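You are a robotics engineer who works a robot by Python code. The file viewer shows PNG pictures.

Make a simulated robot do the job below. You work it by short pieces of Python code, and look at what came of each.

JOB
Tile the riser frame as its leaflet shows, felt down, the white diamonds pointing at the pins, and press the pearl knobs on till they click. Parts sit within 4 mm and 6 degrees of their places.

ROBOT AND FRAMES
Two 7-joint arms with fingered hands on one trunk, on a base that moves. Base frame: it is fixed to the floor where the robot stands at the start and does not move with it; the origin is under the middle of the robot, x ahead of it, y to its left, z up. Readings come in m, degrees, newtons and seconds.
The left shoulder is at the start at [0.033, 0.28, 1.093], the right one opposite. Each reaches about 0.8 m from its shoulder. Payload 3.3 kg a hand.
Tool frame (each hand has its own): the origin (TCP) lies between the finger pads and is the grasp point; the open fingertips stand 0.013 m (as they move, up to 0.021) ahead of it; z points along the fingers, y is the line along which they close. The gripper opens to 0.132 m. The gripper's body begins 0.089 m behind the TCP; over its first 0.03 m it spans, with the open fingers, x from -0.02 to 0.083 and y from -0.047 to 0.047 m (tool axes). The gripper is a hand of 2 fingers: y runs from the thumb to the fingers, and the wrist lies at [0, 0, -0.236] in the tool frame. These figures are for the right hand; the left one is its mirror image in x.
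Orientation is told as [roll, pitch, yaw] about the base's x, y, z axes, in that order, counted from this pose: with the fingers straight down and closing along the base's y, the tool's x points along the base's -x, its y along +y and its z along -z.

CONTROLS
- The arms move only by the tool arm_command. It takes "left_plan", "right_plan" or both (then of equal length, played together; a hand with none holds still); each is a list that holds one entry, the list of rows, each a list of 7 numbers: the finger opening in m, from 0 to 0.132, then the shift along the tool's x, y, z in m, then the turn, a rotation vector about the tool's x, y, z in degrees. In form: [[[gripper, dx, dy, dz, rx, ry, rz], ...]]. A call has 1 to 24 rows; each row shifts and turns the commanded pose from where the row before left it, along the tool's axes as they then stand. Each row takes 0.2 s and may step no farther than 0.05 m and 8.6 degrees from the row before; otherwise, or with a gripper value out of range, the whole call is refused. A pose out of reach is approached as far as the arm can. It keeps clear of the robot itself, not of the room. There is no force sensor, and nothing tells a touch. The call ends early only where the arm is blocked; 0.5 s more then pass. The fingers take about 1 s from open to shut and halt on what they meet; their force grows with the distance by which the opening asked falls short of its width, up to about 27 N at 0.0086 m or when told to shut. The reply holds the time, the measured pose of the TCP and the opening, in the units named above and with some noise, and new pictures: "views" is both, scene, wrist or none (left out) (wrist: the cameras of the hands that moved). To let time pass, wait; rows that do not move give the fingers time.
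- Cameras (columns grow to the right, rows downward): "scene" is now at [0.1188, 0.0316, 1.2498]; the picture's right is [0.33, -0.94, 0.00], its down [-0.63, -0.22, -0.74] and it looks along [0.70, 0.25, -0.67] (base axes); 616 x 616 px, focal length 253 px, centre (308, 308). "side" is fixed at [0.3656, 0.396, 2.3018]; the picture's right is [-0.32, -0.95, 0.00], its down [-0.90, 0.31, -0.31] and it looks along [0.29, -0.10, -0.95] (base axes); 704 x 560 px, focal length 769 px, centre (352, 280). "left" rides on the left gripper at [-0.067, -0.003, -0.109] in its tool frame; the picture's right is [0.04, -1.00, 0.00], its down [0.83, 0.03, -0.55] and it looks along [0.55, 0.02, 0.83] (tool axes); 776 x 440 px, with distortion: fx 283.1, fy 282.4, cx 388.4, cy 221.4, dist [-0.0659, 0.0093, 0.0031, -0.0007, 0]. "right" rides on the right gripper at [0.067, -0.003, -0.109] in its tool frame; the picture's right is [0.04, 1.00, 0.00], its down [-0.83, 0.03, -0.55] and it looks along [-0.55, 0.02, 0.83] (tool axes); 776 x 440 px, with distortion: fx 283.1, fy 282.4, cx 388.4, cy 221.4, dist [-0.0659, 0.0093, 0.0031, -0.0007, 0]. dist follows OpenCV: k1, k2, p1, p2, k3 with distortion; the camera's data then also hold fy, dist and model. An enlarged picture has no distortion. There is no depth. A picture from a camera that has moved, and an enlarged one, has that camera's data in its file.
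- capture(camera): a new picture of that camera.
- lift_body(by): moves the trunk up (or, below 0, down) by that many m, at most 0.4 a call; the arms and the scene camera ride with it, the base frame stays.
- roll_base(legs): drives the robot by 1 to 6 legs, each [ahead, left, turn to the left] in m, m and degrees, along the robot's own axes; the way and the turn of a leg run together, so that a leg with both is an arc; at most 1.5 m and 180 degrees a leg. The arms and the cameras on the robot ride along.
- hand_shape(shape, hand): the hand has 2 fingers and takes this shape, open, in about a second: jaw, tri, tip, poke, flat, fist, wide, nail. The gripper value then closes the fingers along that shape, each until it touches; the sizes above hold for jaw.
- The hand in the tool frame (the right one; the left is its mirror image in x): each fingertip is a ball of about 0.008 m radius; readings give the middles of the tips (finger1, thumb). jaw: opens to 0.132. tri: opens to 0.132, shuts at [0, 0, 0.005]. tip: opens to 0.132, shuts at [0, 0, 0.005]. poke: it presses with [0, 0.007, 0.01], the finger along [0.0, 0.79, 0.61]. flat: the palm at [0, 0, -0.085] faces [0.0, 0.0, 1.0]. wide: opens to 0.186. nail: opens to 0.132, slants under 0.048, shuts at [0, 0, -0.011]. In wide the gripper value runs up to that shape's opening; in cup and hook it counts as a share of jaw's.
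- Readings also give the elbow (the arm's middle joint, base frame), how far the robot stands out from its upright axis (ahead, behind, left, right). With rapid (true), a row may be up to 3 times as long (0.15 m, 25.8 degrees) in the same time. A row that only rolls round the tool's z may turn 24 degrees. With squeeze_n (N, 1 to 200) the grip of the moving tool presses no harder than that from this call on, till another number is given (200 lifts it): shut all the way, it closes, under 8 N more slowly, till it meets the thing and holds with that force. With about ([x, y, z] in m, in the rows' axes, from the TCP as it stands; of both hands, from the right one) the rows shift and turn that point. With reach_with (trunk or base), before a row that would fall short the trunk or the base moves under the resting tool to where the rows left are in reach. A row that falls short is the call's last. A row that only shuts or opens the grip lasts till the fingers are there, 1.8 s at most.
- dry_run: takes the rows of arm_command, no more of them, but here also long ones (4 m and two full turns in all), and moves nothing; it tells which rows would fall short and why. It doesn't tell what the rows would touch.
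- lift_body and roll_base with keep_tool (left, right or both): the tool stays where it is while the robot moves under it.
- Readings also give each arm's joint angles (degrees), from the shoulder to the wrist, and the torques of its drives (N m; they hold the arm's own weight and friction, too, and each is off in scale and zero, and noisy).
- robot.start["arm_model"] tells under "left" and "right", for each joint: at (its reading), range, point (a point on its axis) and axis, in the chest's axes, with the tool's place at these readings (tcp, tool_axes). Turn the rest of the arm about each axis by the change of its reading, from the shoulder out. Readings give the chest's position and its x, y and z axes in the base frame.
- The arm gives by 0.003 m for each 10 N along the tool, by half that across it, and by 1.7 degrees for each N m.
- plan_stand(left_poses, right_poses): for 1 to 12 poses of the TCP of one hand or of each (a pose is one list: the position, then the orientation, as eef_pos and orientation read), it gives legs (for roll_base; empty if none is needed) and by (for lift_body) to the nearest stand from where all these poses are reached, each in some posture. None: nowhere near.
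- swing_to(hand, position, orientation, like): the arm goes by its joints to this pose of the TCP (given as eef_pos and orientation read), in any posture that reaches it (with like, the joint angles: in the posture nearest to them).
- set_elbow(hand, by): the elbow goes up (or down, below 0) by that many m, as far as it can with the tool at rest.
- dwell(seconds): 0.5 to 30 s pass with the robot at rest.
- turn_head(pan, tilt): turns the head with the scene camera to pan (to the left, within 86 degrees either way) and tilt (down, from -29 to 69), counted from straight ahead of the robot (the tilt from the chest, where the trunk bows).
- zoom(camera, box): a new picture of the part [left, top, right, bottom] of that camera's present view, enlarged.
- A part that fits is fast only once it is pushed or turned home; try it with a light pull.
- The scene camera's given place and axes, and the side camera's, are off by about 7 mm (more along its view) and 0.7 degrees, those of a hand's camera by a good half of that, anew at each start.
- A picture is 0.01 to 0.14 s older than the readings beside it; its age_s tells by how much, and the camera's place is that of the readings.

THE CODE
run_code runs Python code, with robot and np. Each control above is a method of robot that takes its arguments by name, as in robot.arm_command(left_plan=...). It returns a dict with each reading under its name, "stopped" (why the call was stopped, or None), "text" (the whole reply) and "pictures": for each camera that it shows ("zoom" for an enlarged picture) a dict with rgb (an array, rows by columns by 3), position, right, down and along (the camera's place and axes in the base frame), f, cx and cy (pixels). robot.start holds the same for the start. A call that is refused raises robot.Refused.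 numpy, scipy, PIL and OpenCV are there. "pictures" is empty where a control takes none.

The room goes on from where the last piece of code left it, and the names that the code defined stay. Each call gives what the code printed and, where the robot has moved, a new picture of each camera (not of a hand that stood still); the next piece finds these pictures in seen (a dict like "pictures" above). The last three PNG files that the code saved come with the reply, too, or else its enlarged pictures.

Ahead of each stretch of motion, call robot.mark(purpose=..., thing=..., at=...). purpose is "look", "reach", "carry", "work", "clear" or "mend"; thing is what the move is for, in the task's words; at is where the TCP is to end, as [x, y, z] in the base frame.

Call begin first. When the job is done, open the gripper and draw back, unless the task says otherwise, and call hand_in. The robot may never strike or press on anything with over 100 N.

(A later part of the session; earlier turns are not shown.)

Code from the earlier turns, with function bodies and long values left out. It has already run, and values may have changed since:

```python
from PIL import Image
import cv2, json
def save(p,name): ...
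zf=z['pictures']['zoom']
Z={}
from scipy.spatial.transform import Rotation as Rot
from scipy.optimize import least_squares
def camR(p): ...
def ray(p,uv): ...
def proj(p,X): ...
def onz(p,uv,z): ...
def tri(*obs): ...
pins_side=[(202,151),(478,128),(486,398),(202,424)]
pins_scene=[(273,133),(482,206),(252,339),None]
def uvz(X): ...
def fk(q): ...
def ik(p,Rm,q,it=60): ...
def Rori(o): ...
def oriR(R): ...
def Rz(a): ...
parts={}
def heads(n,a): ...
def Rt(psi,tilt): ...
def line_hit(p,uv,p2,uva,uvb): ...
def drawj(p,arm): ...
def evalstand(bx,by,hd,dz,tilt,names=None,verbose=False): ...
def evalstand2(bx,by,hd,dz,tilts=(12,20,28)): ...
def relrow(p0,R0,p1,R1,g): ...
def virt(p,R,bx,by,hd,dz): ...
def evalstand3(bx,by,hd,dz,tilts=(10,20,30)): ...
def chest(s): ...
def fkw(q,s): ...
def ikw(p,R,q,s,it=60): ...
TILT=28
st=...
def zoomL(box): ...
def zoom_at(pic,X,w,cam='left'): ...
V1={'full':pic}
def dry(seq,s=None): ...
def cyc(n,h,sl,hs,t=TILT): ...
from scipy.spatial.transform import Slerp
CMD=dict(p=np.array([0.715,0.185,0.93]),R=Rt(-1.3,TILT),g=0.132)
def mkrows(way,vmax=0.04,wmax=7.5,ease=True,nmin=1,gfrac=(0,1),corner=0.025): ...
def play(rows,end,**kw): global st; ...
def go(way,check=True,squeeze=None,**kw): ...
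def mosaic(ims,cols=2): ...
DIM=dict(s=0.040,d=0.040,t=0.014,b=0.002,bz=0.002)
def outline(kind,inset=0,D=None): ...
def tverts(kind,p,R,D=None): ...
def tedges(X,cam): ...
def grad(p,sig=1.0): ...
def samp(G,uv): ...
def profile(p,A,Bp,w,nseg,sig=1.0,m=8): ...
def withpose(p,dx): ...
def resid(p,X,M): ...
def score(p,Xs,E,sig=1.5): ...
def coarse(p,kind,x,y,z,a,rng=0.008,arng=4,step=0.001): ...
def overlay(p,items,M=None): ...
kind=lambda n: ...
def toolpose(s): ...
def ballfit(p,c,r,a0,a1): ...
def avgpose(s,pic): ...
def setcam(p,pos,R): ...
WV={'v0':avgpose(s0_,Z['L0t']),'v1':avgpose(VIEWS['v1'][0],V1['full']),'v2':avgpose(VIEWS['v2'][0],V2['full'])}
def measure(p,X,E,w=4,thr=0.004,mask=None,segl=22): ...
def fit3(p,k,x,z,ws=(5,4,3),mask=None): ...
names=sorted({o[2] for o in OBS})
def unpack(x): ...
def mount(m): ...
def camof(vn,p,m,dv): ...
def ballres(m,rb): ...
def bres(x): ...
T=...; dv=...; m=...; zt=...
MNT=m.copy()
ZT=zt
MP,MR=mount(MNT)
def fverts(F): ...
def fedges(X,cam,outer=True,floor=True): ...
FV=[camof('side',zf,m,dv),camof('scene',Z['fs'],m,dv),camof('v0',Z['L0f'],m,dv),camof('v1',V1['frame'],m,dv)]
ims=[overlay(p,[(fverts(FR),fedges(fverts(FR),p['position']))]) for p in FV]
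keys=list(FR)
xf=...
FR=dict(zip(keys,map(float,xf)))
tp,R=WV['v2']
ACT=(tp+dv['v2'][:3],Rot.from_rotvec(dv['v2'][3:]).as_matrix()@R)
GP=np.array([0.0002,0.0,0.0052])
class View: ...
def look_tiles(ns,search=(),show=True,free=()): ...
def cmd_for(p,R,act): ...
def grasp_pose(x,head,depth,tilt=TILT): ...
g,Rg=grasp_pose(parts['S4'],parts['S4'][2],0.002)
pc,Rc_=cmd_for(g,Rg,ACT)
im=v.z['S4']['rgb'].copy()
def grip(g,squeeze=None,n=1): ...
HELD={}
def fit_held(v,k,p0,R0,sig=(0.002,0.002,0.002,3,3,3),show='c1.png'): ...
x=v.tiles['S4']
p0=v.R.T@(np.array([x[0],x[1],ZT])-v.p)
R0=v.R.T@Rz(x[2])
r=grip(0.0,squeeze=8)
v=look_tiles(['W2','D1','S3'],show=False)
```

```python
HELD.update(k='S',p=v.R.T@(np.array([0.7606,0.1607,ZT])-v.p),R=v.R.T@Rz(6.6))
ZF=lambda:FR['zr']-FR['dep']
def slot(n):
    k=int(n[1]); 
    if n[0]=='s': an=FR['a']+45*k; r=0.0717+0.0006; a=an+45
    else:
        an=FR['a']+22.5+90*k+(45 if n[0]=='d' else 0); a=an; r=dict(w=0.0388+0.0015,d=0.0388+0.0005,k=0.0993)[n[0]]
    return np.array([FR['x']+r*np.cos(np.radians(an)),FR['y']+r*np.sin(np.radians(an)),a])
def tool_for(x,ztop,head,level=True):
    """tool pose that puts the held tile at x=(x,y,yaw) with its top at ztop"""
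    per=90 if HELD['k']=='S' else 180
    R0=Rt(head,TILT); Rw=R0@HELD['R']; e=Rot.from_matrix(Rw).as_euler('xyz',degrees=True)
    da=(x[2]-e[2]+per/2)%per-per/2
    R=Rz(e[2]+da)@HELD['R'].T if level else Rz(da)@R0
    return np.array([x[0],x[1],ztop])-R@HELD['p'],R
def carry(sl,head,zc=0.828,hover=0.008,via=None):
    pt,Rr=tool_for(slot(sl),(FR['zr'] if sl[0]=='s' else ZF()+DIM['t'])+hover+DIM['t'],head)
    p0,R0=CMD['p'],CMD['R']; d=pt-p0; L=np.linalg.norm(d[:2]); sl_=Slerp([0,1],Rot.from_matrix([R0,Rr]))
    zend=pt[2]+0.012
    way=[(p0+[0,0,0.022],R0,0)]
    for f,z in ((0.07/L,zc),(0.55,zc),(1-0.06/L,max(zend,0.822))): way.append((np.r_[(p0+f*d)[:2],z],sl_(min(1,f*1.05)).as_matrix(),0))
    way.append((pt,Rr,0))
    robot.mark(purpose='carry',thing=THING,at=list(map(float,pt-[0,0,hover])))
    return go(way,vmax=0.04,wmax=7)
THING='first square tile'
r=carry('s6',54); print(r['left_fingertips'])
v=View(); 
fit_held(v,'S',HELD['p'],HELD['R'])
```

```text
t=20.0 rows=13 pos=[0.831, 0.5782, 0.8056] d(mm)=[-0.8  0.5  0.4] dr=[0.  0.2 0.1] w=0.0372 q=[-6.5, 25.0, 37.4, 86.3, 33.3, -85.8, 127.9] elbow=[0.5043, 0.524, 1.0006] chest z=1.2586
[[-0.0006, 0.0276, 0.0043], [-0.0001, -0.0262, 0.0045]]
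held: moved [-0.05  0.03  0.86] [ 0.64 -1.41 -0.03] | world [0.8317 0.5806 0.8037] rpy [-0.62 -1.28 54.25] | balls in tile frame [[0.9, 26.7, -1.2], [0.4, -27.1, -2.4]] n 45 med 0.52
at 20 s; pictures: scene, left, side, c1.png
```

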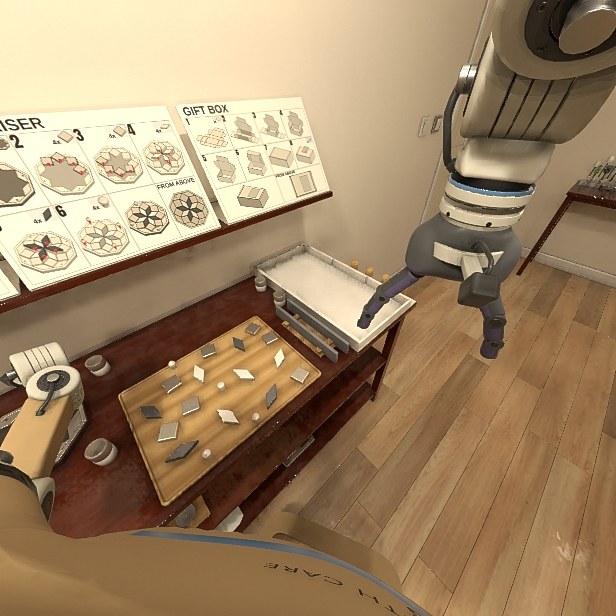

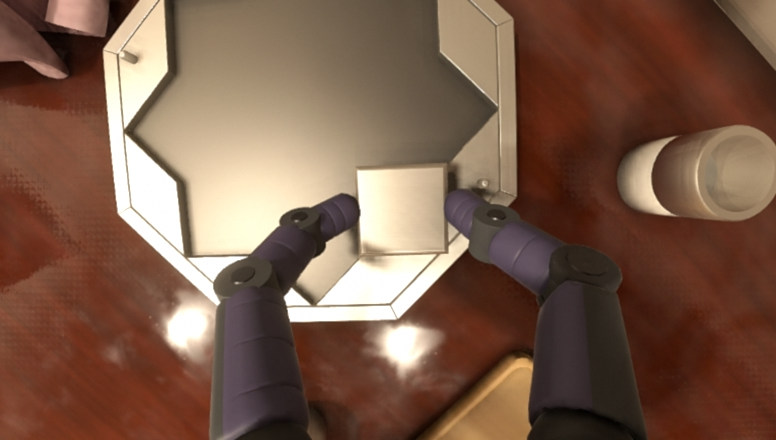

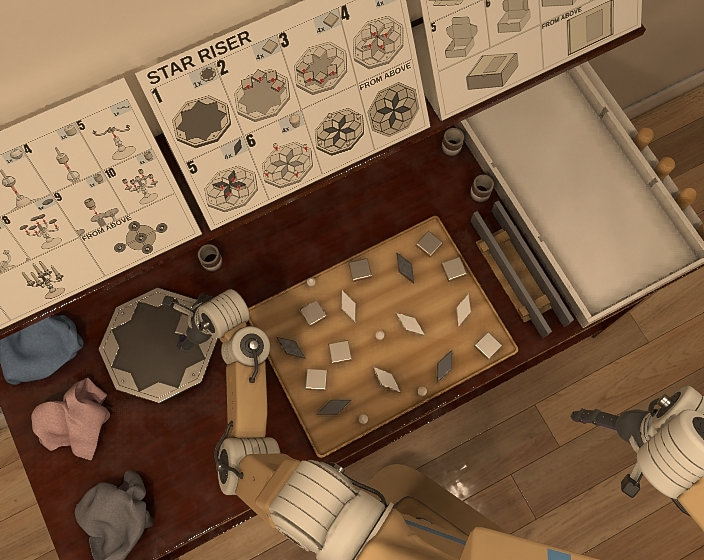

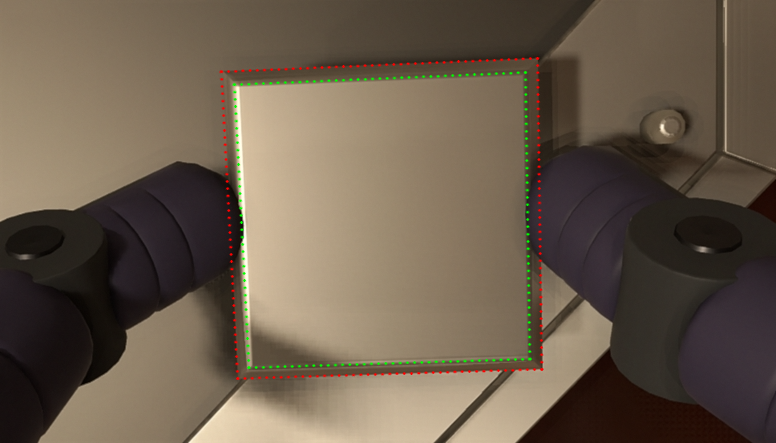

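```python
PLACED={}
def polymask(p,M,X,grow=5):
    uv=proj(p,X)
    if abs(uv).max()>2e4: return
    h=cv2.convexHull(uv.astype(np.int32)); cv2.fillConvexPoly(M,h,1); cv2.polylines(M,[h],True,1,2*grow)
def frame_pics(v,held=True):
    c=v.cam(v.full0); keys=[]; X=fverts(FR); uv=proj(c,X[:16])
    l,r_=max(0,uv[:,0].min()-25),min(776,uv[:,0].max()+25); t,b=max(0,uv[:,1].min()-20),min(440,uv[:,1].max()+20)
    w=260; h=w*440/776; nx=int(np.ceil((r_-l)/w)); ny=int(np.ceil((b-t)/h))
    for i,x0 in enumerate(np.linspace(l,max(l,r_-w),nx)):
        for j,y0 in enumerate(np.linspace(t,max(t,b-h),ny)):
            k=f'F{i}{j}'; x0=min(x0,776-w); y0=min(y0,440-h-1); v.z[k]=zoomL([round(x0),round(y0),round(x0+w),round(y0+h)]); grad(v.z[k]); keys.append(k)
    v.fk=keys; v.fm={k:v.mask(v.z[k]) for k in keys}
    if held:
        for k in keys: polymask(v.cam(v.z[k]),v.fm[k],tverts(HELD['k'],v.p+v.R@HELD['p'],v.R@HELD['R']))
frame_pics(v); print(v.fk)
ims=[]
for k in v.fk:
    p=v.cam(v.z[k]); X=fverts(FR); ims.append(overlay(p,[(X,fedges(X,p['position']))]))
Image.fromarray(mosaic(ims)).save('c0.png')
save(zoomL([110,60,240,190]),'c1.png'); save(zoomL([420,30,550,130]),'c2.png')
```

```text
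['F00', 'F01', 'F02', 'F10', 'F11', 'F12']
at 20 s; pictures: c0.png, c1.png, c2.png
```

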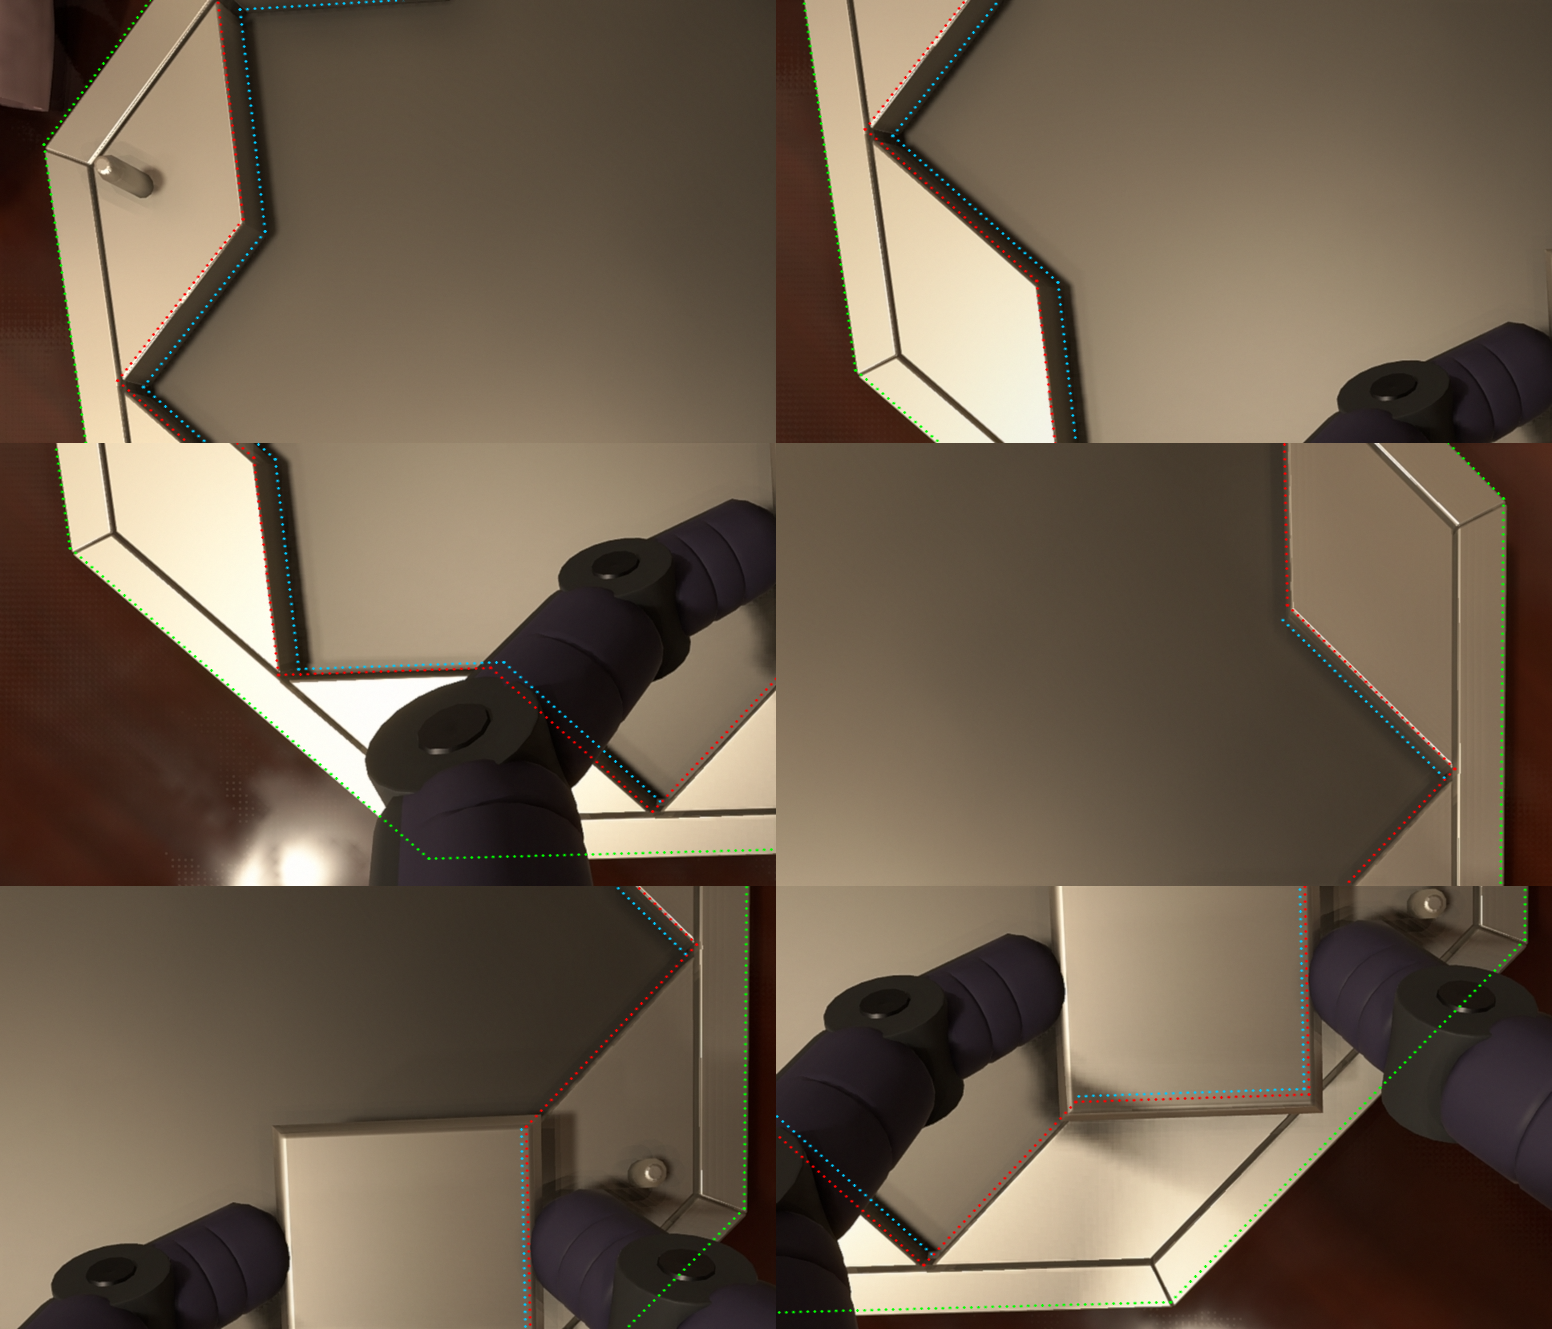

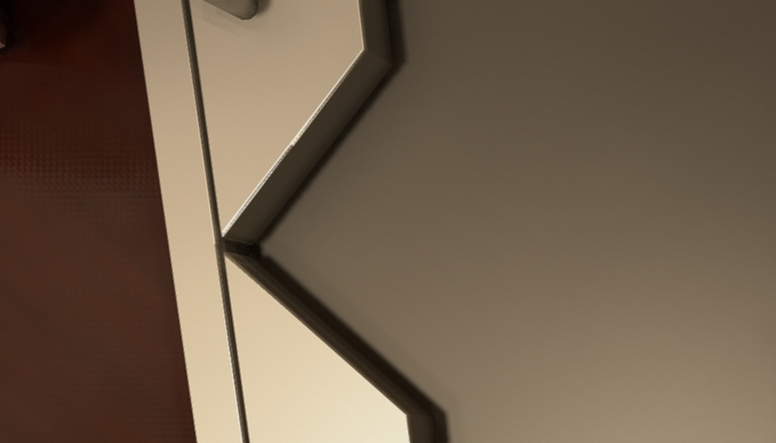

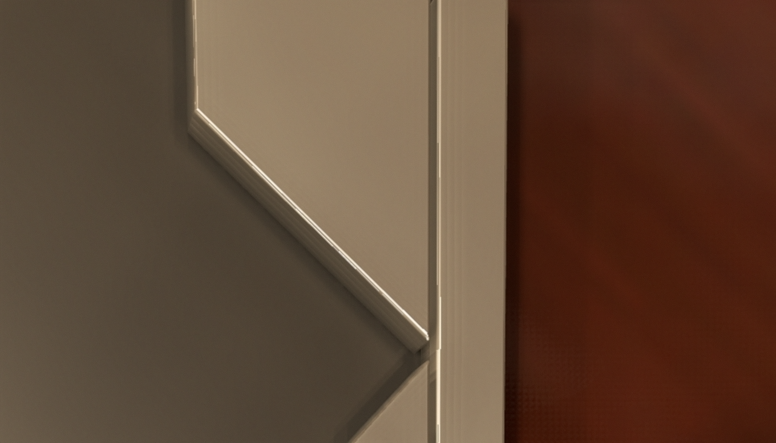

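```python
def placed_masks(v):
    for k in v.fk:
        for n,x in PLACED.items(): polymask(v.cam(v.z[k]),v.fm[k],tverts(kind(n),np.array([x[0],x[1],ZF()+DIM['t']]),Rz(x[2])),3)
def fit_frame(v,free=(),ws=(8,5,4,3),show=True,sp=0.0012):
    x=np.r_[np.zeros(6),[FR[k] for k in free]]; x0=x.copy()
    def F(x): return {**FR,**dict(zip(free,x[6:]))}
    for w in ws:
        X=fverts(F(x)); MM={k:measure(v.cam(v.z[k],x[:6]),X,fedges(X,v.cam(v.z[k])['position'],floor=False),w,thr=0.008,mask=v.fm[k],segl=35) for k in v.fk}
        for k in MM: MM[k][MM[k][:,0]>=32,4]*=2
        def res(x):
            X=fverts(F(x)); return np.concatenate([x[:3]/[sp,sp,0.0006],x[3:6]/np.radians([0.08,0.08,0.2]),(x[6:]-x0[6:])/np.array([dict(a=1,Rt=0.0005,Rr=0.0005,Ro=0.0005).get(k,0.003) for k in free])]+[0.4*resid(v.cam(v.z[k],x[:6]),X,MM[k]) for k in v.fk if len(MM[k])])
        s=least_squares(res,x,x_scale=[1e-3]*3+[2e-3]*3+[1 if k=='a' else 1e-3 for k in free],loss='soft_l1',f_scale=0.7); x=s.x
    FR.update({k:float(a) for k,a in zip(free,x[6:])}); v.p=v.p0+x[:3]; v.R=Rot.from_rotvec(x[3:6]).as_matrix()@v.R0
    rr=s.fun[6+len(free):]/0.4
    print('frame: pose corr',(x[:3]*1e3).round(2),np.degrees(x[3:6]).round(2),' actual-cmd',((v.p-v.cmd['p'])*1e3).round(2),np.degrees(Rot.from_matrix(v.R@v.cmd['R'].T).as_rotvec()).round(2),'n',len(rr),'med',np.median(abs(rr)).round(2))
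    if free: print({k:round(a,5) for k,a in FR.items()})
fit_frame(v,free=('x','y','a','zr','Rt','Rr','Ro'))
pw,Rw=v.p+v.R@HELD['p'],v.R@HELD['R']; print('tile',pw,Rot.from_matrix(Rw).as_euler('xyz',degrees=True),'slot',slot('s6'))
ims=[]
for k in ('F00','F10','F11','F12'):
    p=v.cam(v.z[k]); X=fverts(FR); ims.append(overlay(p,[(X,fedges(X,p['position']))]))
Image.fromarray(mosaic(ims)).save('c0.png')
```

```text
frame: pose corr [ 0.04  0.14 -0.01] [-0.04  0.02 -0.01]  actual-cmd [-0.34  1.09  0.4 ] [-0.    0.18  0.04] n 111 med 0.47
{'x': 0.82027, 'y': 0.64997, 'a': 9.37455, 'Rt': 0.1022, 'Rr': 0.07841, 'zr': 0.78171, 'dep': 0.00534, 'Ro': 0.11966}
tile [0.8317 0.5807 0.8036] [-0.6245 -1.2365 54.2444] slot [  0.8321   0.5786 324.3746]
at 20 s; pictures: c0.png
```

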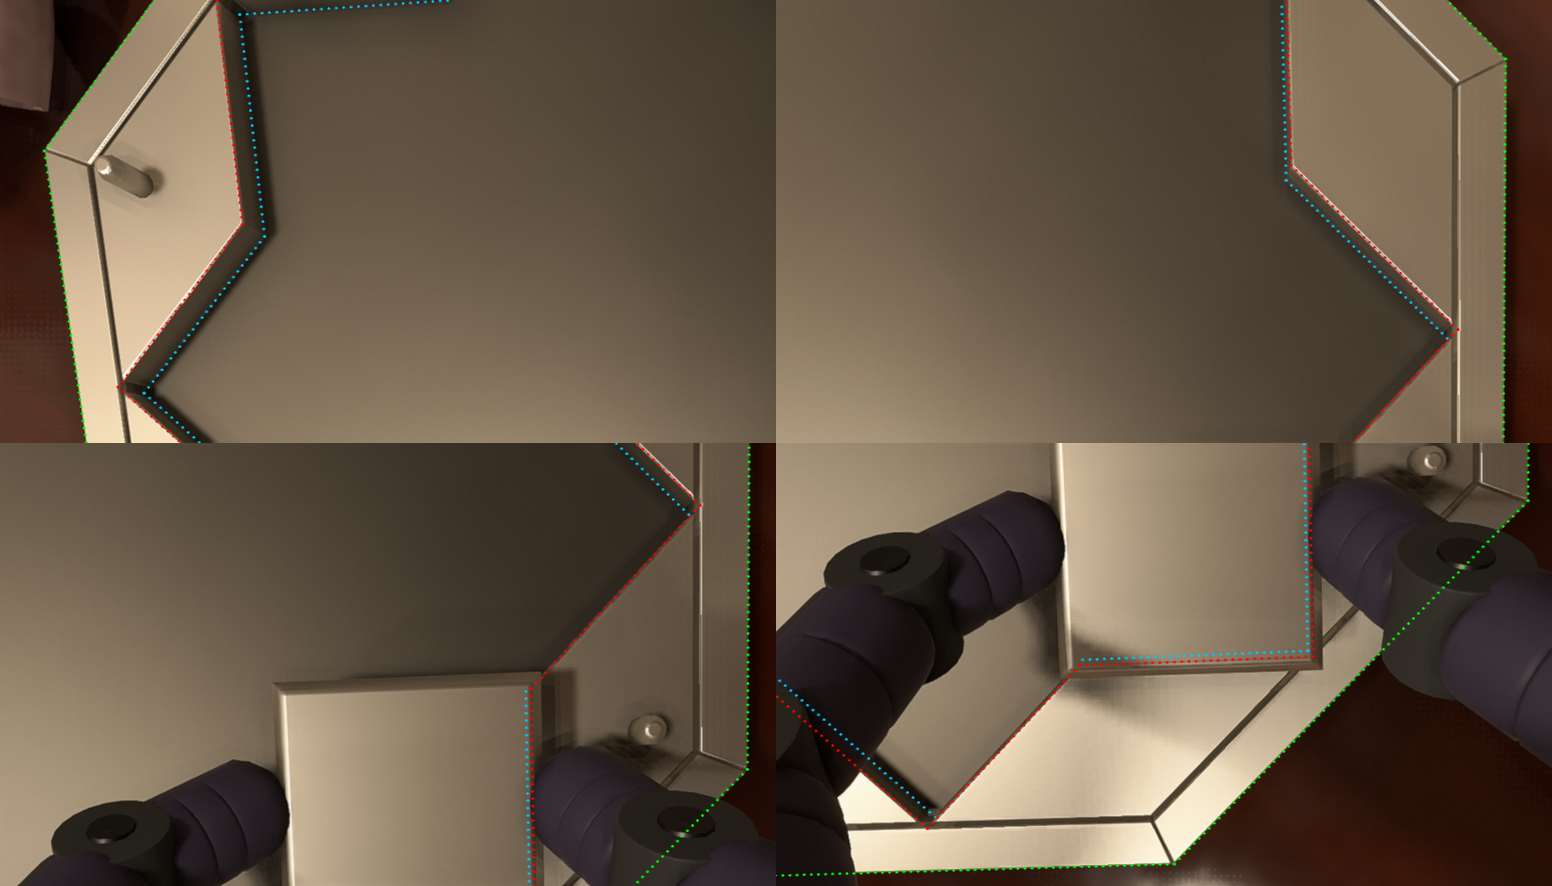

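```python
SR=dict(s=0.0719,w=0.0388+0.0012,d=0.0388+0.0004,k=0.0993)
def slot(n):
    k=int(n[1]); r=SR[n[0]]
    if n[0]=='s': an=FR['a']+45*k; a=an+45
    else: an=FR['a']+22.5+90*k+(45 if n[0]=='d' else 0); a=an
    return np.array([FR['x']+r*np.cos(np.radians(an)),FR['y']+r*np.sin(np.radians(an)),a])
def flatten(v,dz=0.0):
    """keep the fitted place and yaw of the held tile, take it as level"""
    pw,Rw=v.p+v.R@HELD['p'],v.R@HELD['R']; a=Rot.from_matrix(Rw).as_euler('xyz',degrees=True)[2]
    HELD.update(R=v.R.T@Rz(a),p=v.R.T@(pw+[0,0,dz]-v.p))
def report(v,x):
    pw,Rw=v.p+v.R@HELD['p'],v.R@HELD['R']; per=90 if HELD['k']=='S' else 180; e=Rot.from_matrix(Rw).as_euler('xyz',degrees=True)
    d=pw[:2]-x[:2]; print('tile-slot mm',(d*1e3).round(2),'in hand axes (fwd,left)',(Rz(-oriR(v.R)[2])[:2,:2]@d*1e3).round(2),'yaw',round((e[2]-x[2]+per/2)%per-per/2,2),'bottom over floor',round((pw[2]-DIM['t']-ZF())*1e3,2))
def lower(v,x,bottom,head,n=3,first=None):
    p,R=tool_for(x,ZF()+bottom+DIM['t'],head); pc,Rc_=cmd_for(p,R,(v.p,v.R))
    way=[(pc,Rc_,0)]
    if first is not None: way=[(pc+[0,0,first],Rc_,0)]+way
    return go(way,vmax=0.004,nmin=n)
flatten(v,-0.0006); report(v,slot('s6'))
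r=lower(v,slot('s6'),0.0062,54)
v=View(); frame_pics(v); fit_frame(v); keep=dict(HELD); fit_held(v,'S',HELD['p'],HELD['R']); report(v,slot('s6'))
```

```text
tile-slot mm [-0.27  1.67] in hand axes (fwd,left) [1.19 1.2 ] yaw -0.13 bottom over floor 13.65
t=21.1 rows=4 pos=[0.8319, 0.5754, 0.7975] d(mm)=[-0.2 -0.6 -0.3] dr=[ 0.3  0.2 -0.1] w=0.0372 q=[-6.2, 24.4, 37.0, 85.2, 33.3, -84.4, 128.1] elbow=[0.5053, 0.5164, 1.0007] chest z=1.2586
frame: pose corr [-0.83  0.04  0.11] [-0.06  0.02 -0.02]  actual-cmd [-1.64  0.36  0.21] [ 0.12  0.16 -0.15] n 109 med 0.53
held: moved [-0.03 -0.01  0.62] [ 0.63 -1.59  0.02] | world [0.8307 0.5783 0.796 ] rpy [-0.86 -1.56 54.22] | balls in tile frame [[0.9, 26.7, -1.1], [0.4, -27.1, -2.5]] n 45 med 0.54
tile-slot mm [-1.32 -0.74] in hand axes (fwd,left) [-1.37  0.63] yaw -0.16 bottom over floor 6.64
at 21 s; pictures: scene, left, side, c1.png
```

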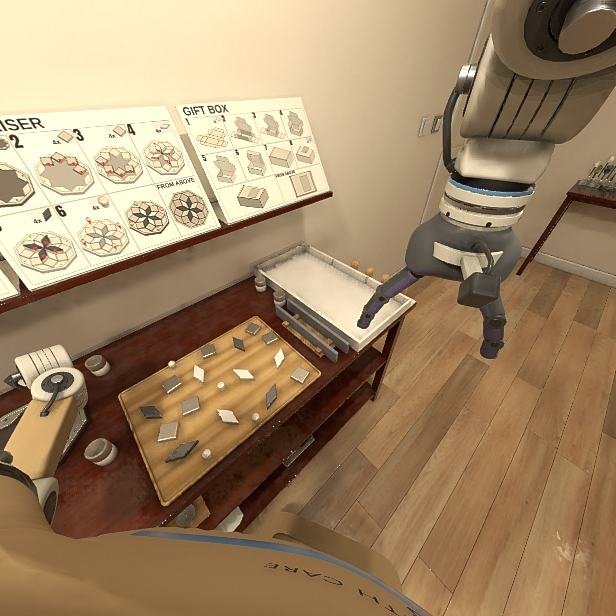

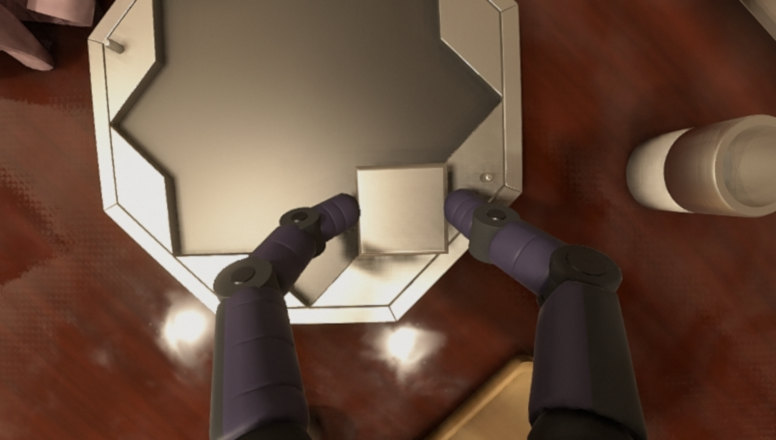

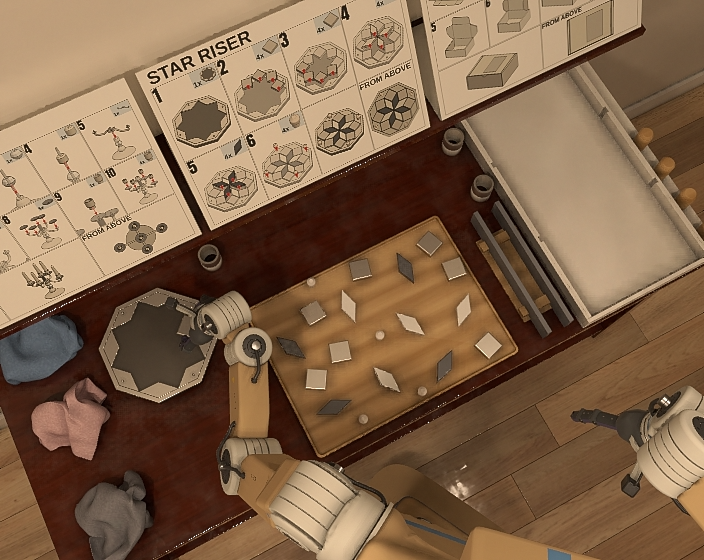

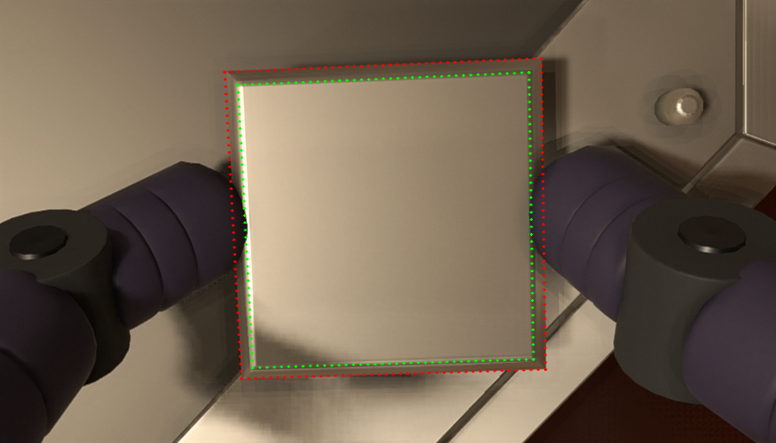

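```python
HELD.update(keep)
HIST=[]
def fine(v,x,bottom,head,n=2,gain=1.0):
    """small correction from a measured view; turns only if the yaw is off"""
    pw,Rw=v.p+v.R@HELD['p'],v.R@HELD['R']; per=90 if HELD['k']=='S' else 180; e=Rot.from_matrix(Rw).as_euler('xyz',degrees=True)
    da=-((e[2]-x[2]+per/2)%per-per/2); da=da if abs(da)>0.3 else 0
    d=np.array([gain*(x[0]-pw[0]),gain*(x[1]-pw[1]),ZF()+bottom+DIM['t']-pw[2]]); arm=pw-v.p
    HIST.append((v,d.copy(),da))
    return go([(CMD['p']+d+arm-Rz(da)@arm,Rz(da)@CMD['R'],0)],vmax=0.004,nmin=n,check=False)
r=fine(v,slot('s6'),0.0055,54)
v=View(); frame_pics(v); fit_frame(v); report(v,slot('s6'))
```

```text
t=21.7 rows=2 pos=[0.8327, 0.5777, 0.7974] d(mm)=[-0.7  1.   0.2] dr=[ 0.2  0.1 -0.1] w=0.0372 q=[-5.7, 24.5, 37.3, 84.6, 33.0, -84.0, 127.8] elbow=[0.5059, 0.5178, 0.9994] chest z=1.2586
frame: pose corr [0.24 0.16 0.01] [-0.04  0.01 -0.02]  actual-cmd [-0.61  0.74  0.74] [ 0.09  0.16 -0.15] n 108 med 0.53
tile-slot mm [1.03 0.38] in hand axes (fwd,left) [ 0.91 -0.6 ] yaw -0.2 bottom over floor 6.03
at 22 s; pictures: scene, side, 157_zoom.png, 158_zoom.png, 159_zoom.png
```

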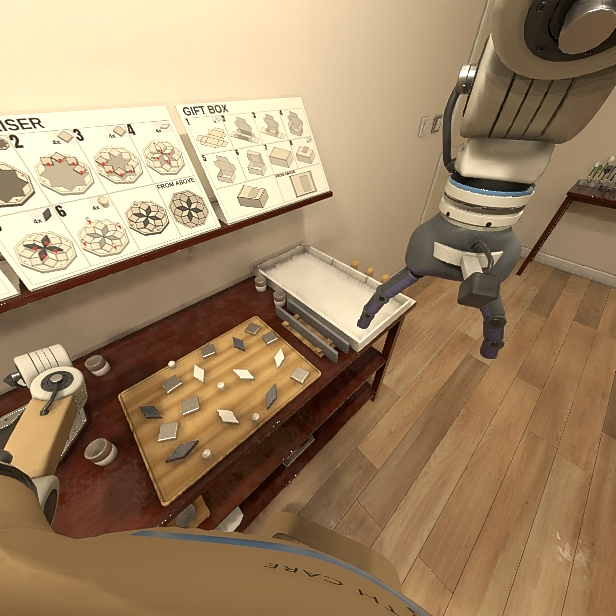

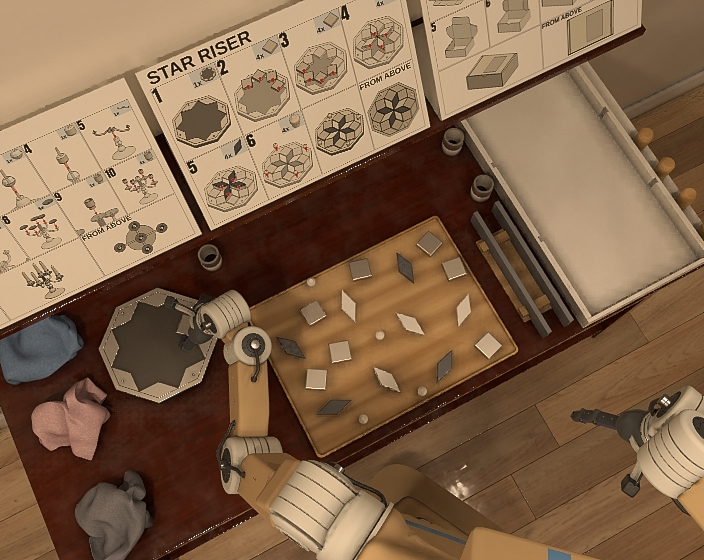

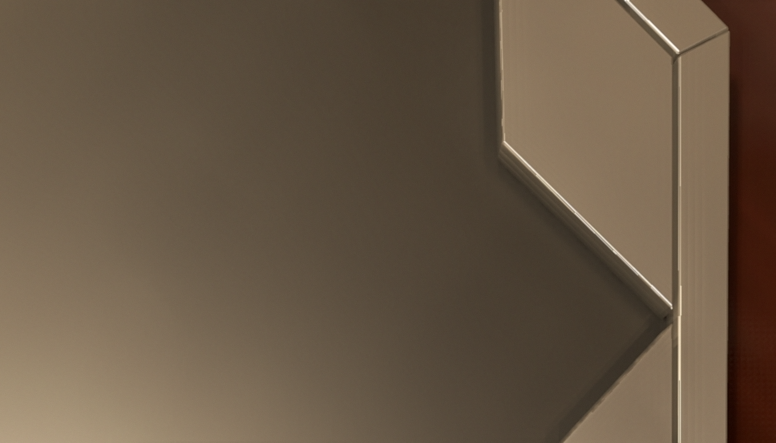

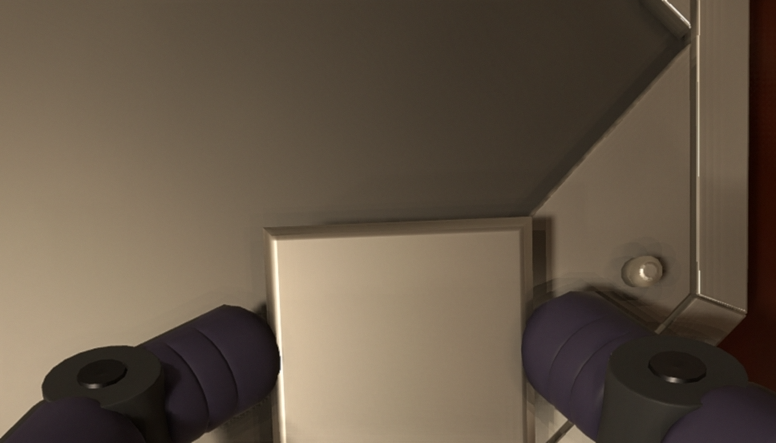

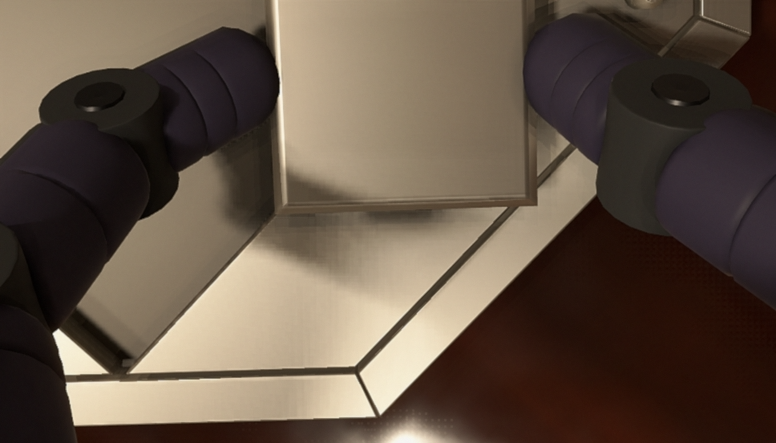

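```python
def nudge(d,n=2,g=0):
    return go([(CMD['p']+np.array(d)*1e-3,CMD['R'],g)],vmax=0.004,nmin=n,check=False)
r=nudge([0,0,-2.6])
v=View(); frame_pics(v); fit_frame(v); keep=dict(HELD); fit_held(v,'S',HELD['p'],HELD['R']); report(v,slot('s6'))
```

```text
t=22.3 rows=2 pos=[0.8333, 0.5765, 0.7957] d(mm)=[-0.1 -0.2  1.1] dr=[ 0.1  0.1 -0.1] w=0.0373 q=[-5.5, 24.4, 37.3, 84.3, 33.1, -83.6, 127.9] elbow=[0.5025, 0.5138, 0.9996] chest z=1.2587
frame: pose corr [-0.08  0.42  0.34] [-0.02  0.02  0.  ]  actual-cmd [-0.58  0.46  2.26] [ 0.09  0.05 -0.13] n 108 med 0.59
held: moved [-0.25  0.19  0.88] [ 0.01 -1.78 -0.02] | world [0.8328 0.5793 0.7952] rpy [-1.49 -1.2  54.2 ] | balls in tile frame [[0.9, 26.4, -1.1], [0.4, -27.3, -3.0]] n 45 med 0.48
tile-slot mm [0.81 0.29] in hand axes (fwd,left) [ 0.71 -0.49] yaw -0.17 bottom over floor 5.83
at 22 s; pictures: scene, side, c1.png
```

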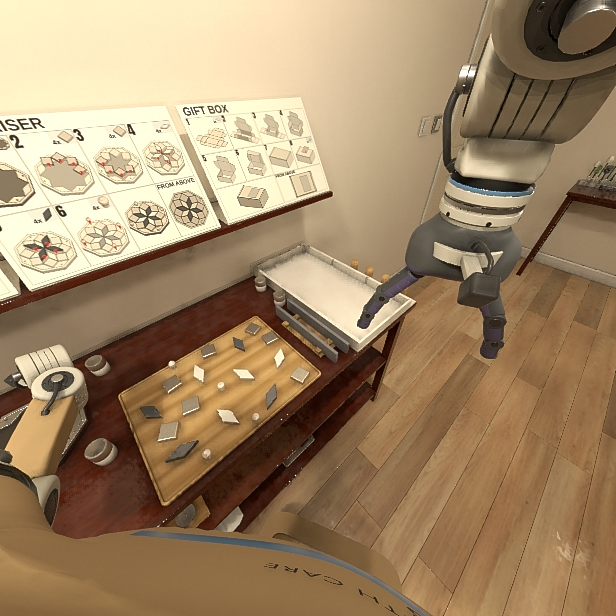

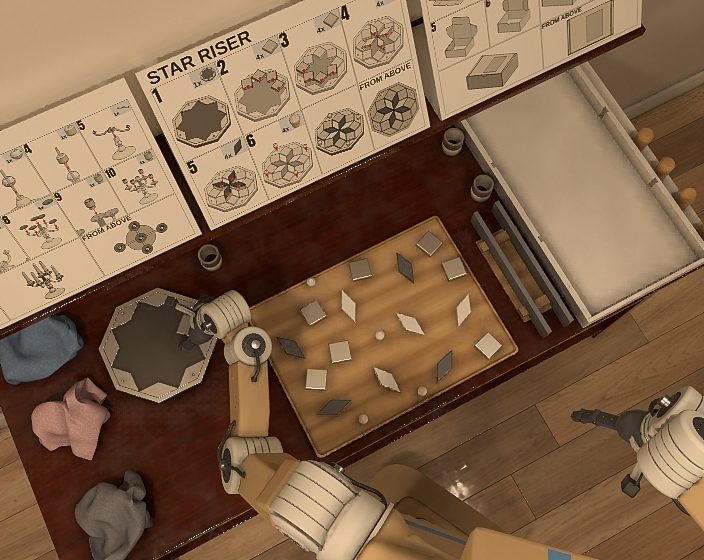

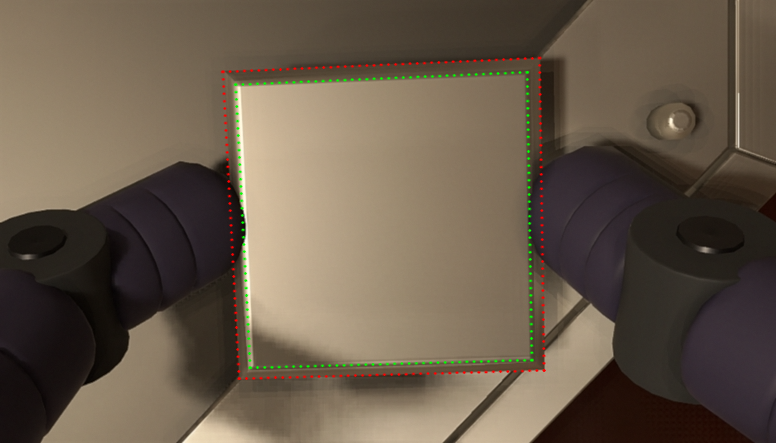

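```python
def steps(ds,g=0):
    rows=[];p=CMD['p'].copy()
    for d in ds:
        d=np.array(d)*1e-3; rows.append([g,*map(float,CMD['R'].T@d),0,0,0]); p=p+d
    return play(rows,(p,CMD['R'],g))
def hv(f,l,u): return Rz(oriR(CMD['R'])[2])@np.array([f,l,u],float)
HELD.update(keep)
r=steps([hv(-0.2,0.9,1.0),hv(0,0,0),hv(0,0,-1.0)])
v=View(); frame_pics(v); fit_frame(v); keep=dict(HELD); fit_held(v,'S',HELD['p'],HELD['R']); report(v,slot('s6'))
```

```text
t=23.3 rows=3 pos=[0.8326, 0.5772, 0.7968] d(mm)=[0.1 0.1 2.2] dr=[ 0.   0.  -0.1] w=0.0374 q=[-5.7, 24.1, 37.6, 84.6, 33.0, -83.5, 127.7] elbow=[0.5029, 0.5173, 0.9981] chest z=1.2586
frame: pose corr [-0.08 -0.33  0.32] [ 0.03  0.   -0.05]  actual-cmd [-0.72  0.21  1.85] [ 0.03  0.04 -0.24] n 108 med 0.5
held: moved [-0.18  0.07  0.71] [ 0.53 -1.55 -0.07] | world [0.8319 0.5793 0.7946] rpy [-1.04 -1.45 54.03] | balls in tile frame [[0.9, 26.5, -1.2], [0.4, -27.2, -2.6]] n 45 med 0.46
tile-slot mm [-0.1   0.28] in hand axes (fwd,left) [0.17 0.25] yaw -0.34 bottom over floor 5.24
at 23 s; pictures: scene, side, c1.png
```

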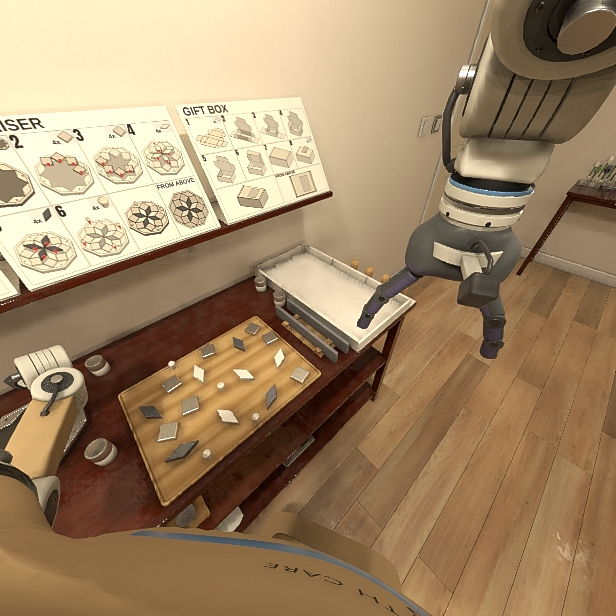

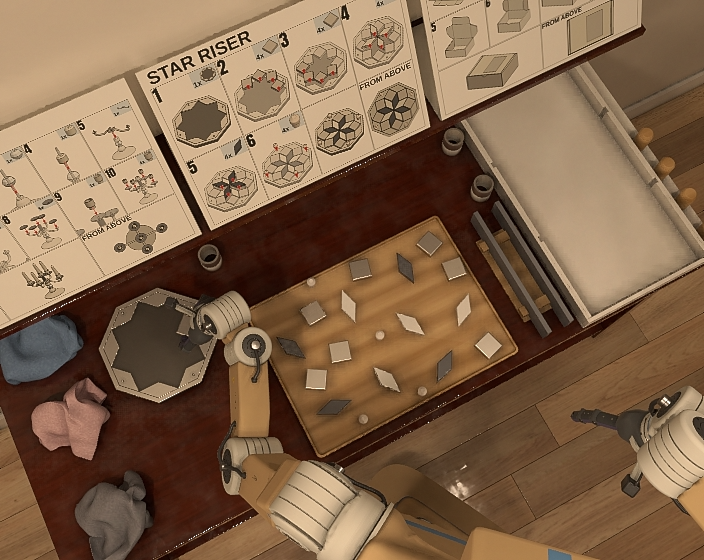

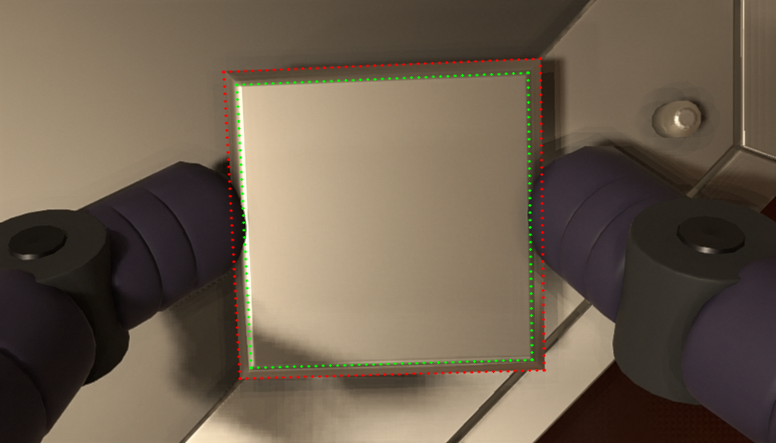

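```python
robot.mark(purpose='clear',thing=THING,at=list(map(float,CMD['p']+[0,0,0.02])))
def release(g,up=0.0):
    rows=[]; p=CMD['p'].copy()
    if up: rows.append([0,*map(float,CMD['R'].T@[0,0,up*1e-3]),0,0,0]); p[2]+=up*1e-3
    rows.append([g,0,0,0,0,0,0])
    return play(rows,(p,CMD['R'],g))
def fit_placed(v,n,x0=None,show='c1.png',w=None,dof6=False):
    k=kind(n); x0=np.array(slot(n) if x0 is None else x0,float); zt=ZF()+DIM['t']; c=v.cam(v.full0); X=np.array([x0[0],x0[1],zt]); dist=(X-c['position'])@c['along']
    p=v.zoom(n,X,w or min(500,max(135,283*(0.105 if k=='S' else 0.145)/dist))); mk=v.mask(v.z[n])
    x=coarse(p,k,x0[0],x0[1],zt,x0[2],rng=0.002,arng=2,step=0.0005); x=np.r_[x,zt,0,0]
    def model(x): return tverts(k,np.array([x[0],x[1],x[3]]),Rot.from_euler('xyz',[x[4],x[5],x[2]],degrees=True).as_matrix())
    pr=np.array([0.0015,3,3]) if dof6 else np.array([0.0002,0.2,0.2])
    for w_ in (5,4,3):
        X=model(x); E=[e for e in tedges(X,p['position']) if e[2] in 'ts']; M=measure(p,X,E,w_,mask=mk)
        x=least_squares(lambda x:np.r_[0.6*resid(p,model(x),M),(x[3:]-[zt,0,0])/pr],x,x_scale=[1e-3,1e-3,1,1e-3,1,1],loss='soft_l1').x
    s=slot(n); rr=resid(p,model(x),M); an=np.arctan2(s[1]-FR['y'],s[0]-FR['x'])
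    print(n,'off (radial,ccw) mm',(Rz(-np.degrees(an))[:2,:2]@(x[:2]-s[:2])*1e3).round(2),'yaw',round(x[2]-s[2],2),'dz',round((x[3]-zt)*1e3,2),'tilt',x[4:].round(1),'n',len(rr),'med',np.median(abs(rr)).round(2))
    im=overlay(p,[(model(x),E)])
    if show: Image.fromarray(im).save(show)
    return x[:3],im
r=release(0.047,up=1.0); print(r['left_fingertips'])
v=View(); frame_pics(v); fit_frame(v); PLACED['s6'],_=fit_placed(v,'s6',dof6=True)
```

```text
t=24.3 rows=2 pos=[0.8323, 0.576, 0.7965] d(mm)=[-0.2 -1.1  0.9] dr=[ 0.1  0.1 -0.2] w=0.0466 q=[-5.9, 24.2, 37.4, 84.8, 33.2, -83.9, 127.7] elbow=[0.5052, 0.5185, 1.0026] chest z=1.2586
[[-0.0001, 0.0308, 0.0051], [0.0001, -0.0306, 0.0039]]
frame: pose corr [-1.16  0.89  0.1 ] [-0.01  0.03  0.  ]  actual-cmd [-1.78  0.69  1.22] [ 0.03  0.11 -0.15] n 111 med 0.53
s6 off (radial,ccw) mm [-1.65 -1.33] yaw -0.48 dz 1.12 tilt [ 1.3 -1.9] n 56 med 0.51
at 24 s; pictures: scene, left, side, c1.png
```

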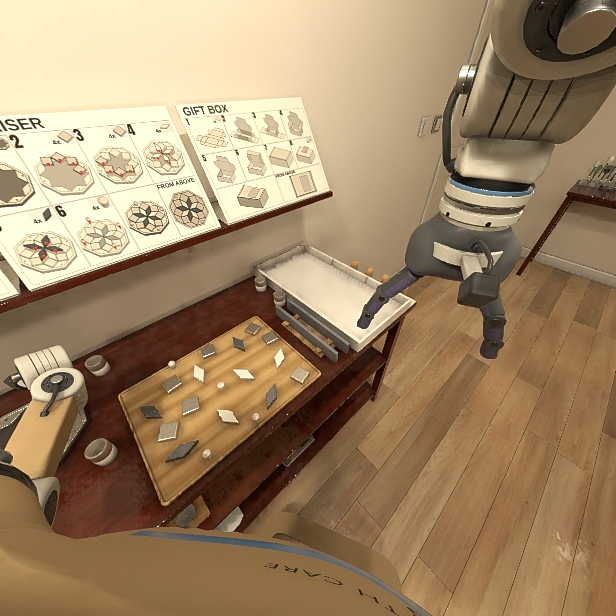

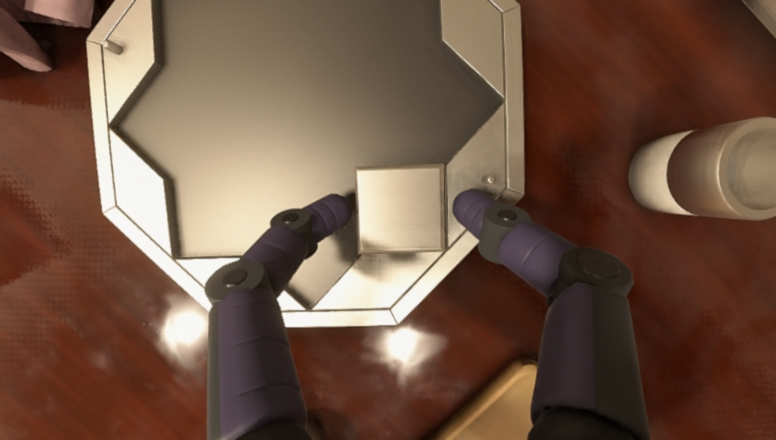

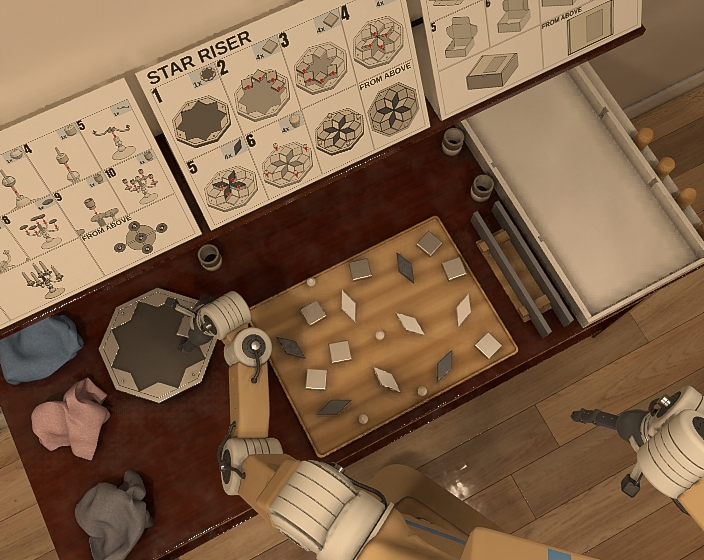

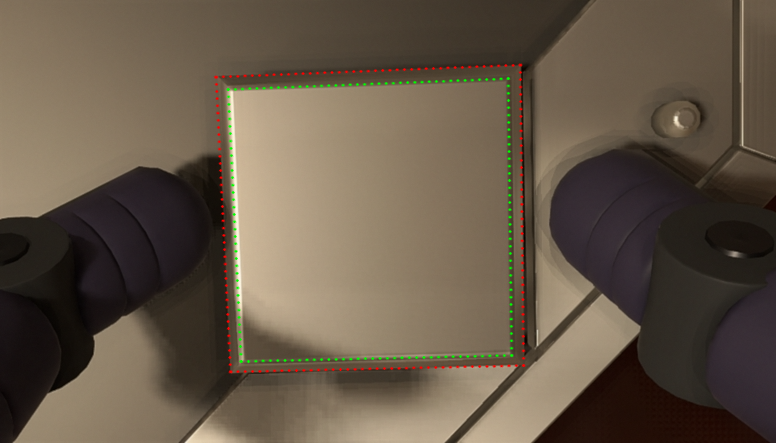

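```python
s=slot('s6'); B_=v.p+(v.R@np.array(st['left_fingertips']).T).T; Rh=Rz(s[2]-270)
bl=(B_-[s[0],s[1],ZF()+DIM['t']])@Rh*1e3; print(bl)
d=bl[0,1]-(20.6+6.6); print(d)
robot.mark(purpose='work',thing=THING,at=list(map(float,CMD['p']+hv(0,-d,0.8)*1e-3)))
r=steps([hv(0,-0.3*d,1.2),hv(0,-0.4*d,0),hv(0,-0.3*d+0.3,0)],g=0.047)
v=View(); frame_pics(v); fit_frame(v); PLACED['s6'],_=fit_placed(v,'s6',x0=PLACED['s6']+[0.001,-0.0005,0],dof6=True)
B_=v.p+(v.R@np.array(st['left_fingertips']).T).T; print((B_-[s[0],s[1],ZF()+DIM['t']])@Rh*1e3)
```

```text
[[  0.9492  31.0964   3.0957]
 [ -0.1791 -30.3      3.8986]]
3.8963848684460736
t=25.2 rows=3 pos=[0.8367, 0.5757, 0.7967] d(mm)=[ 1.3  0.7 -0.1] dr=[ 0.1  0.2 -0.1] w=0.0477 q=[-5.2, 24.7, 37.0, 83.9, 33.2, -83.8, 127.9] elbow=[0.5065, 0.5156, 1.0004] chest z=1.2586
frame: pose corr [-0.84  0.07  0.35] [-0.02  0.01 -0.  ]  actual-cmd [-0.73  0.92  0.58] [ 0.1   0.16 -0.14] n 110 med 0.51
s6 off (radial,ccw) mm [-1.09 -0.91] yaw -0.54 dz 1.12 tilt [1.3 0.9] n 52 med 0.55
[[  1.5191  28.1915   3.4698]
 [  1.6157 -35.5165   4.8313]]
at 25 s; pictures: scene, left, side, c1.png
```

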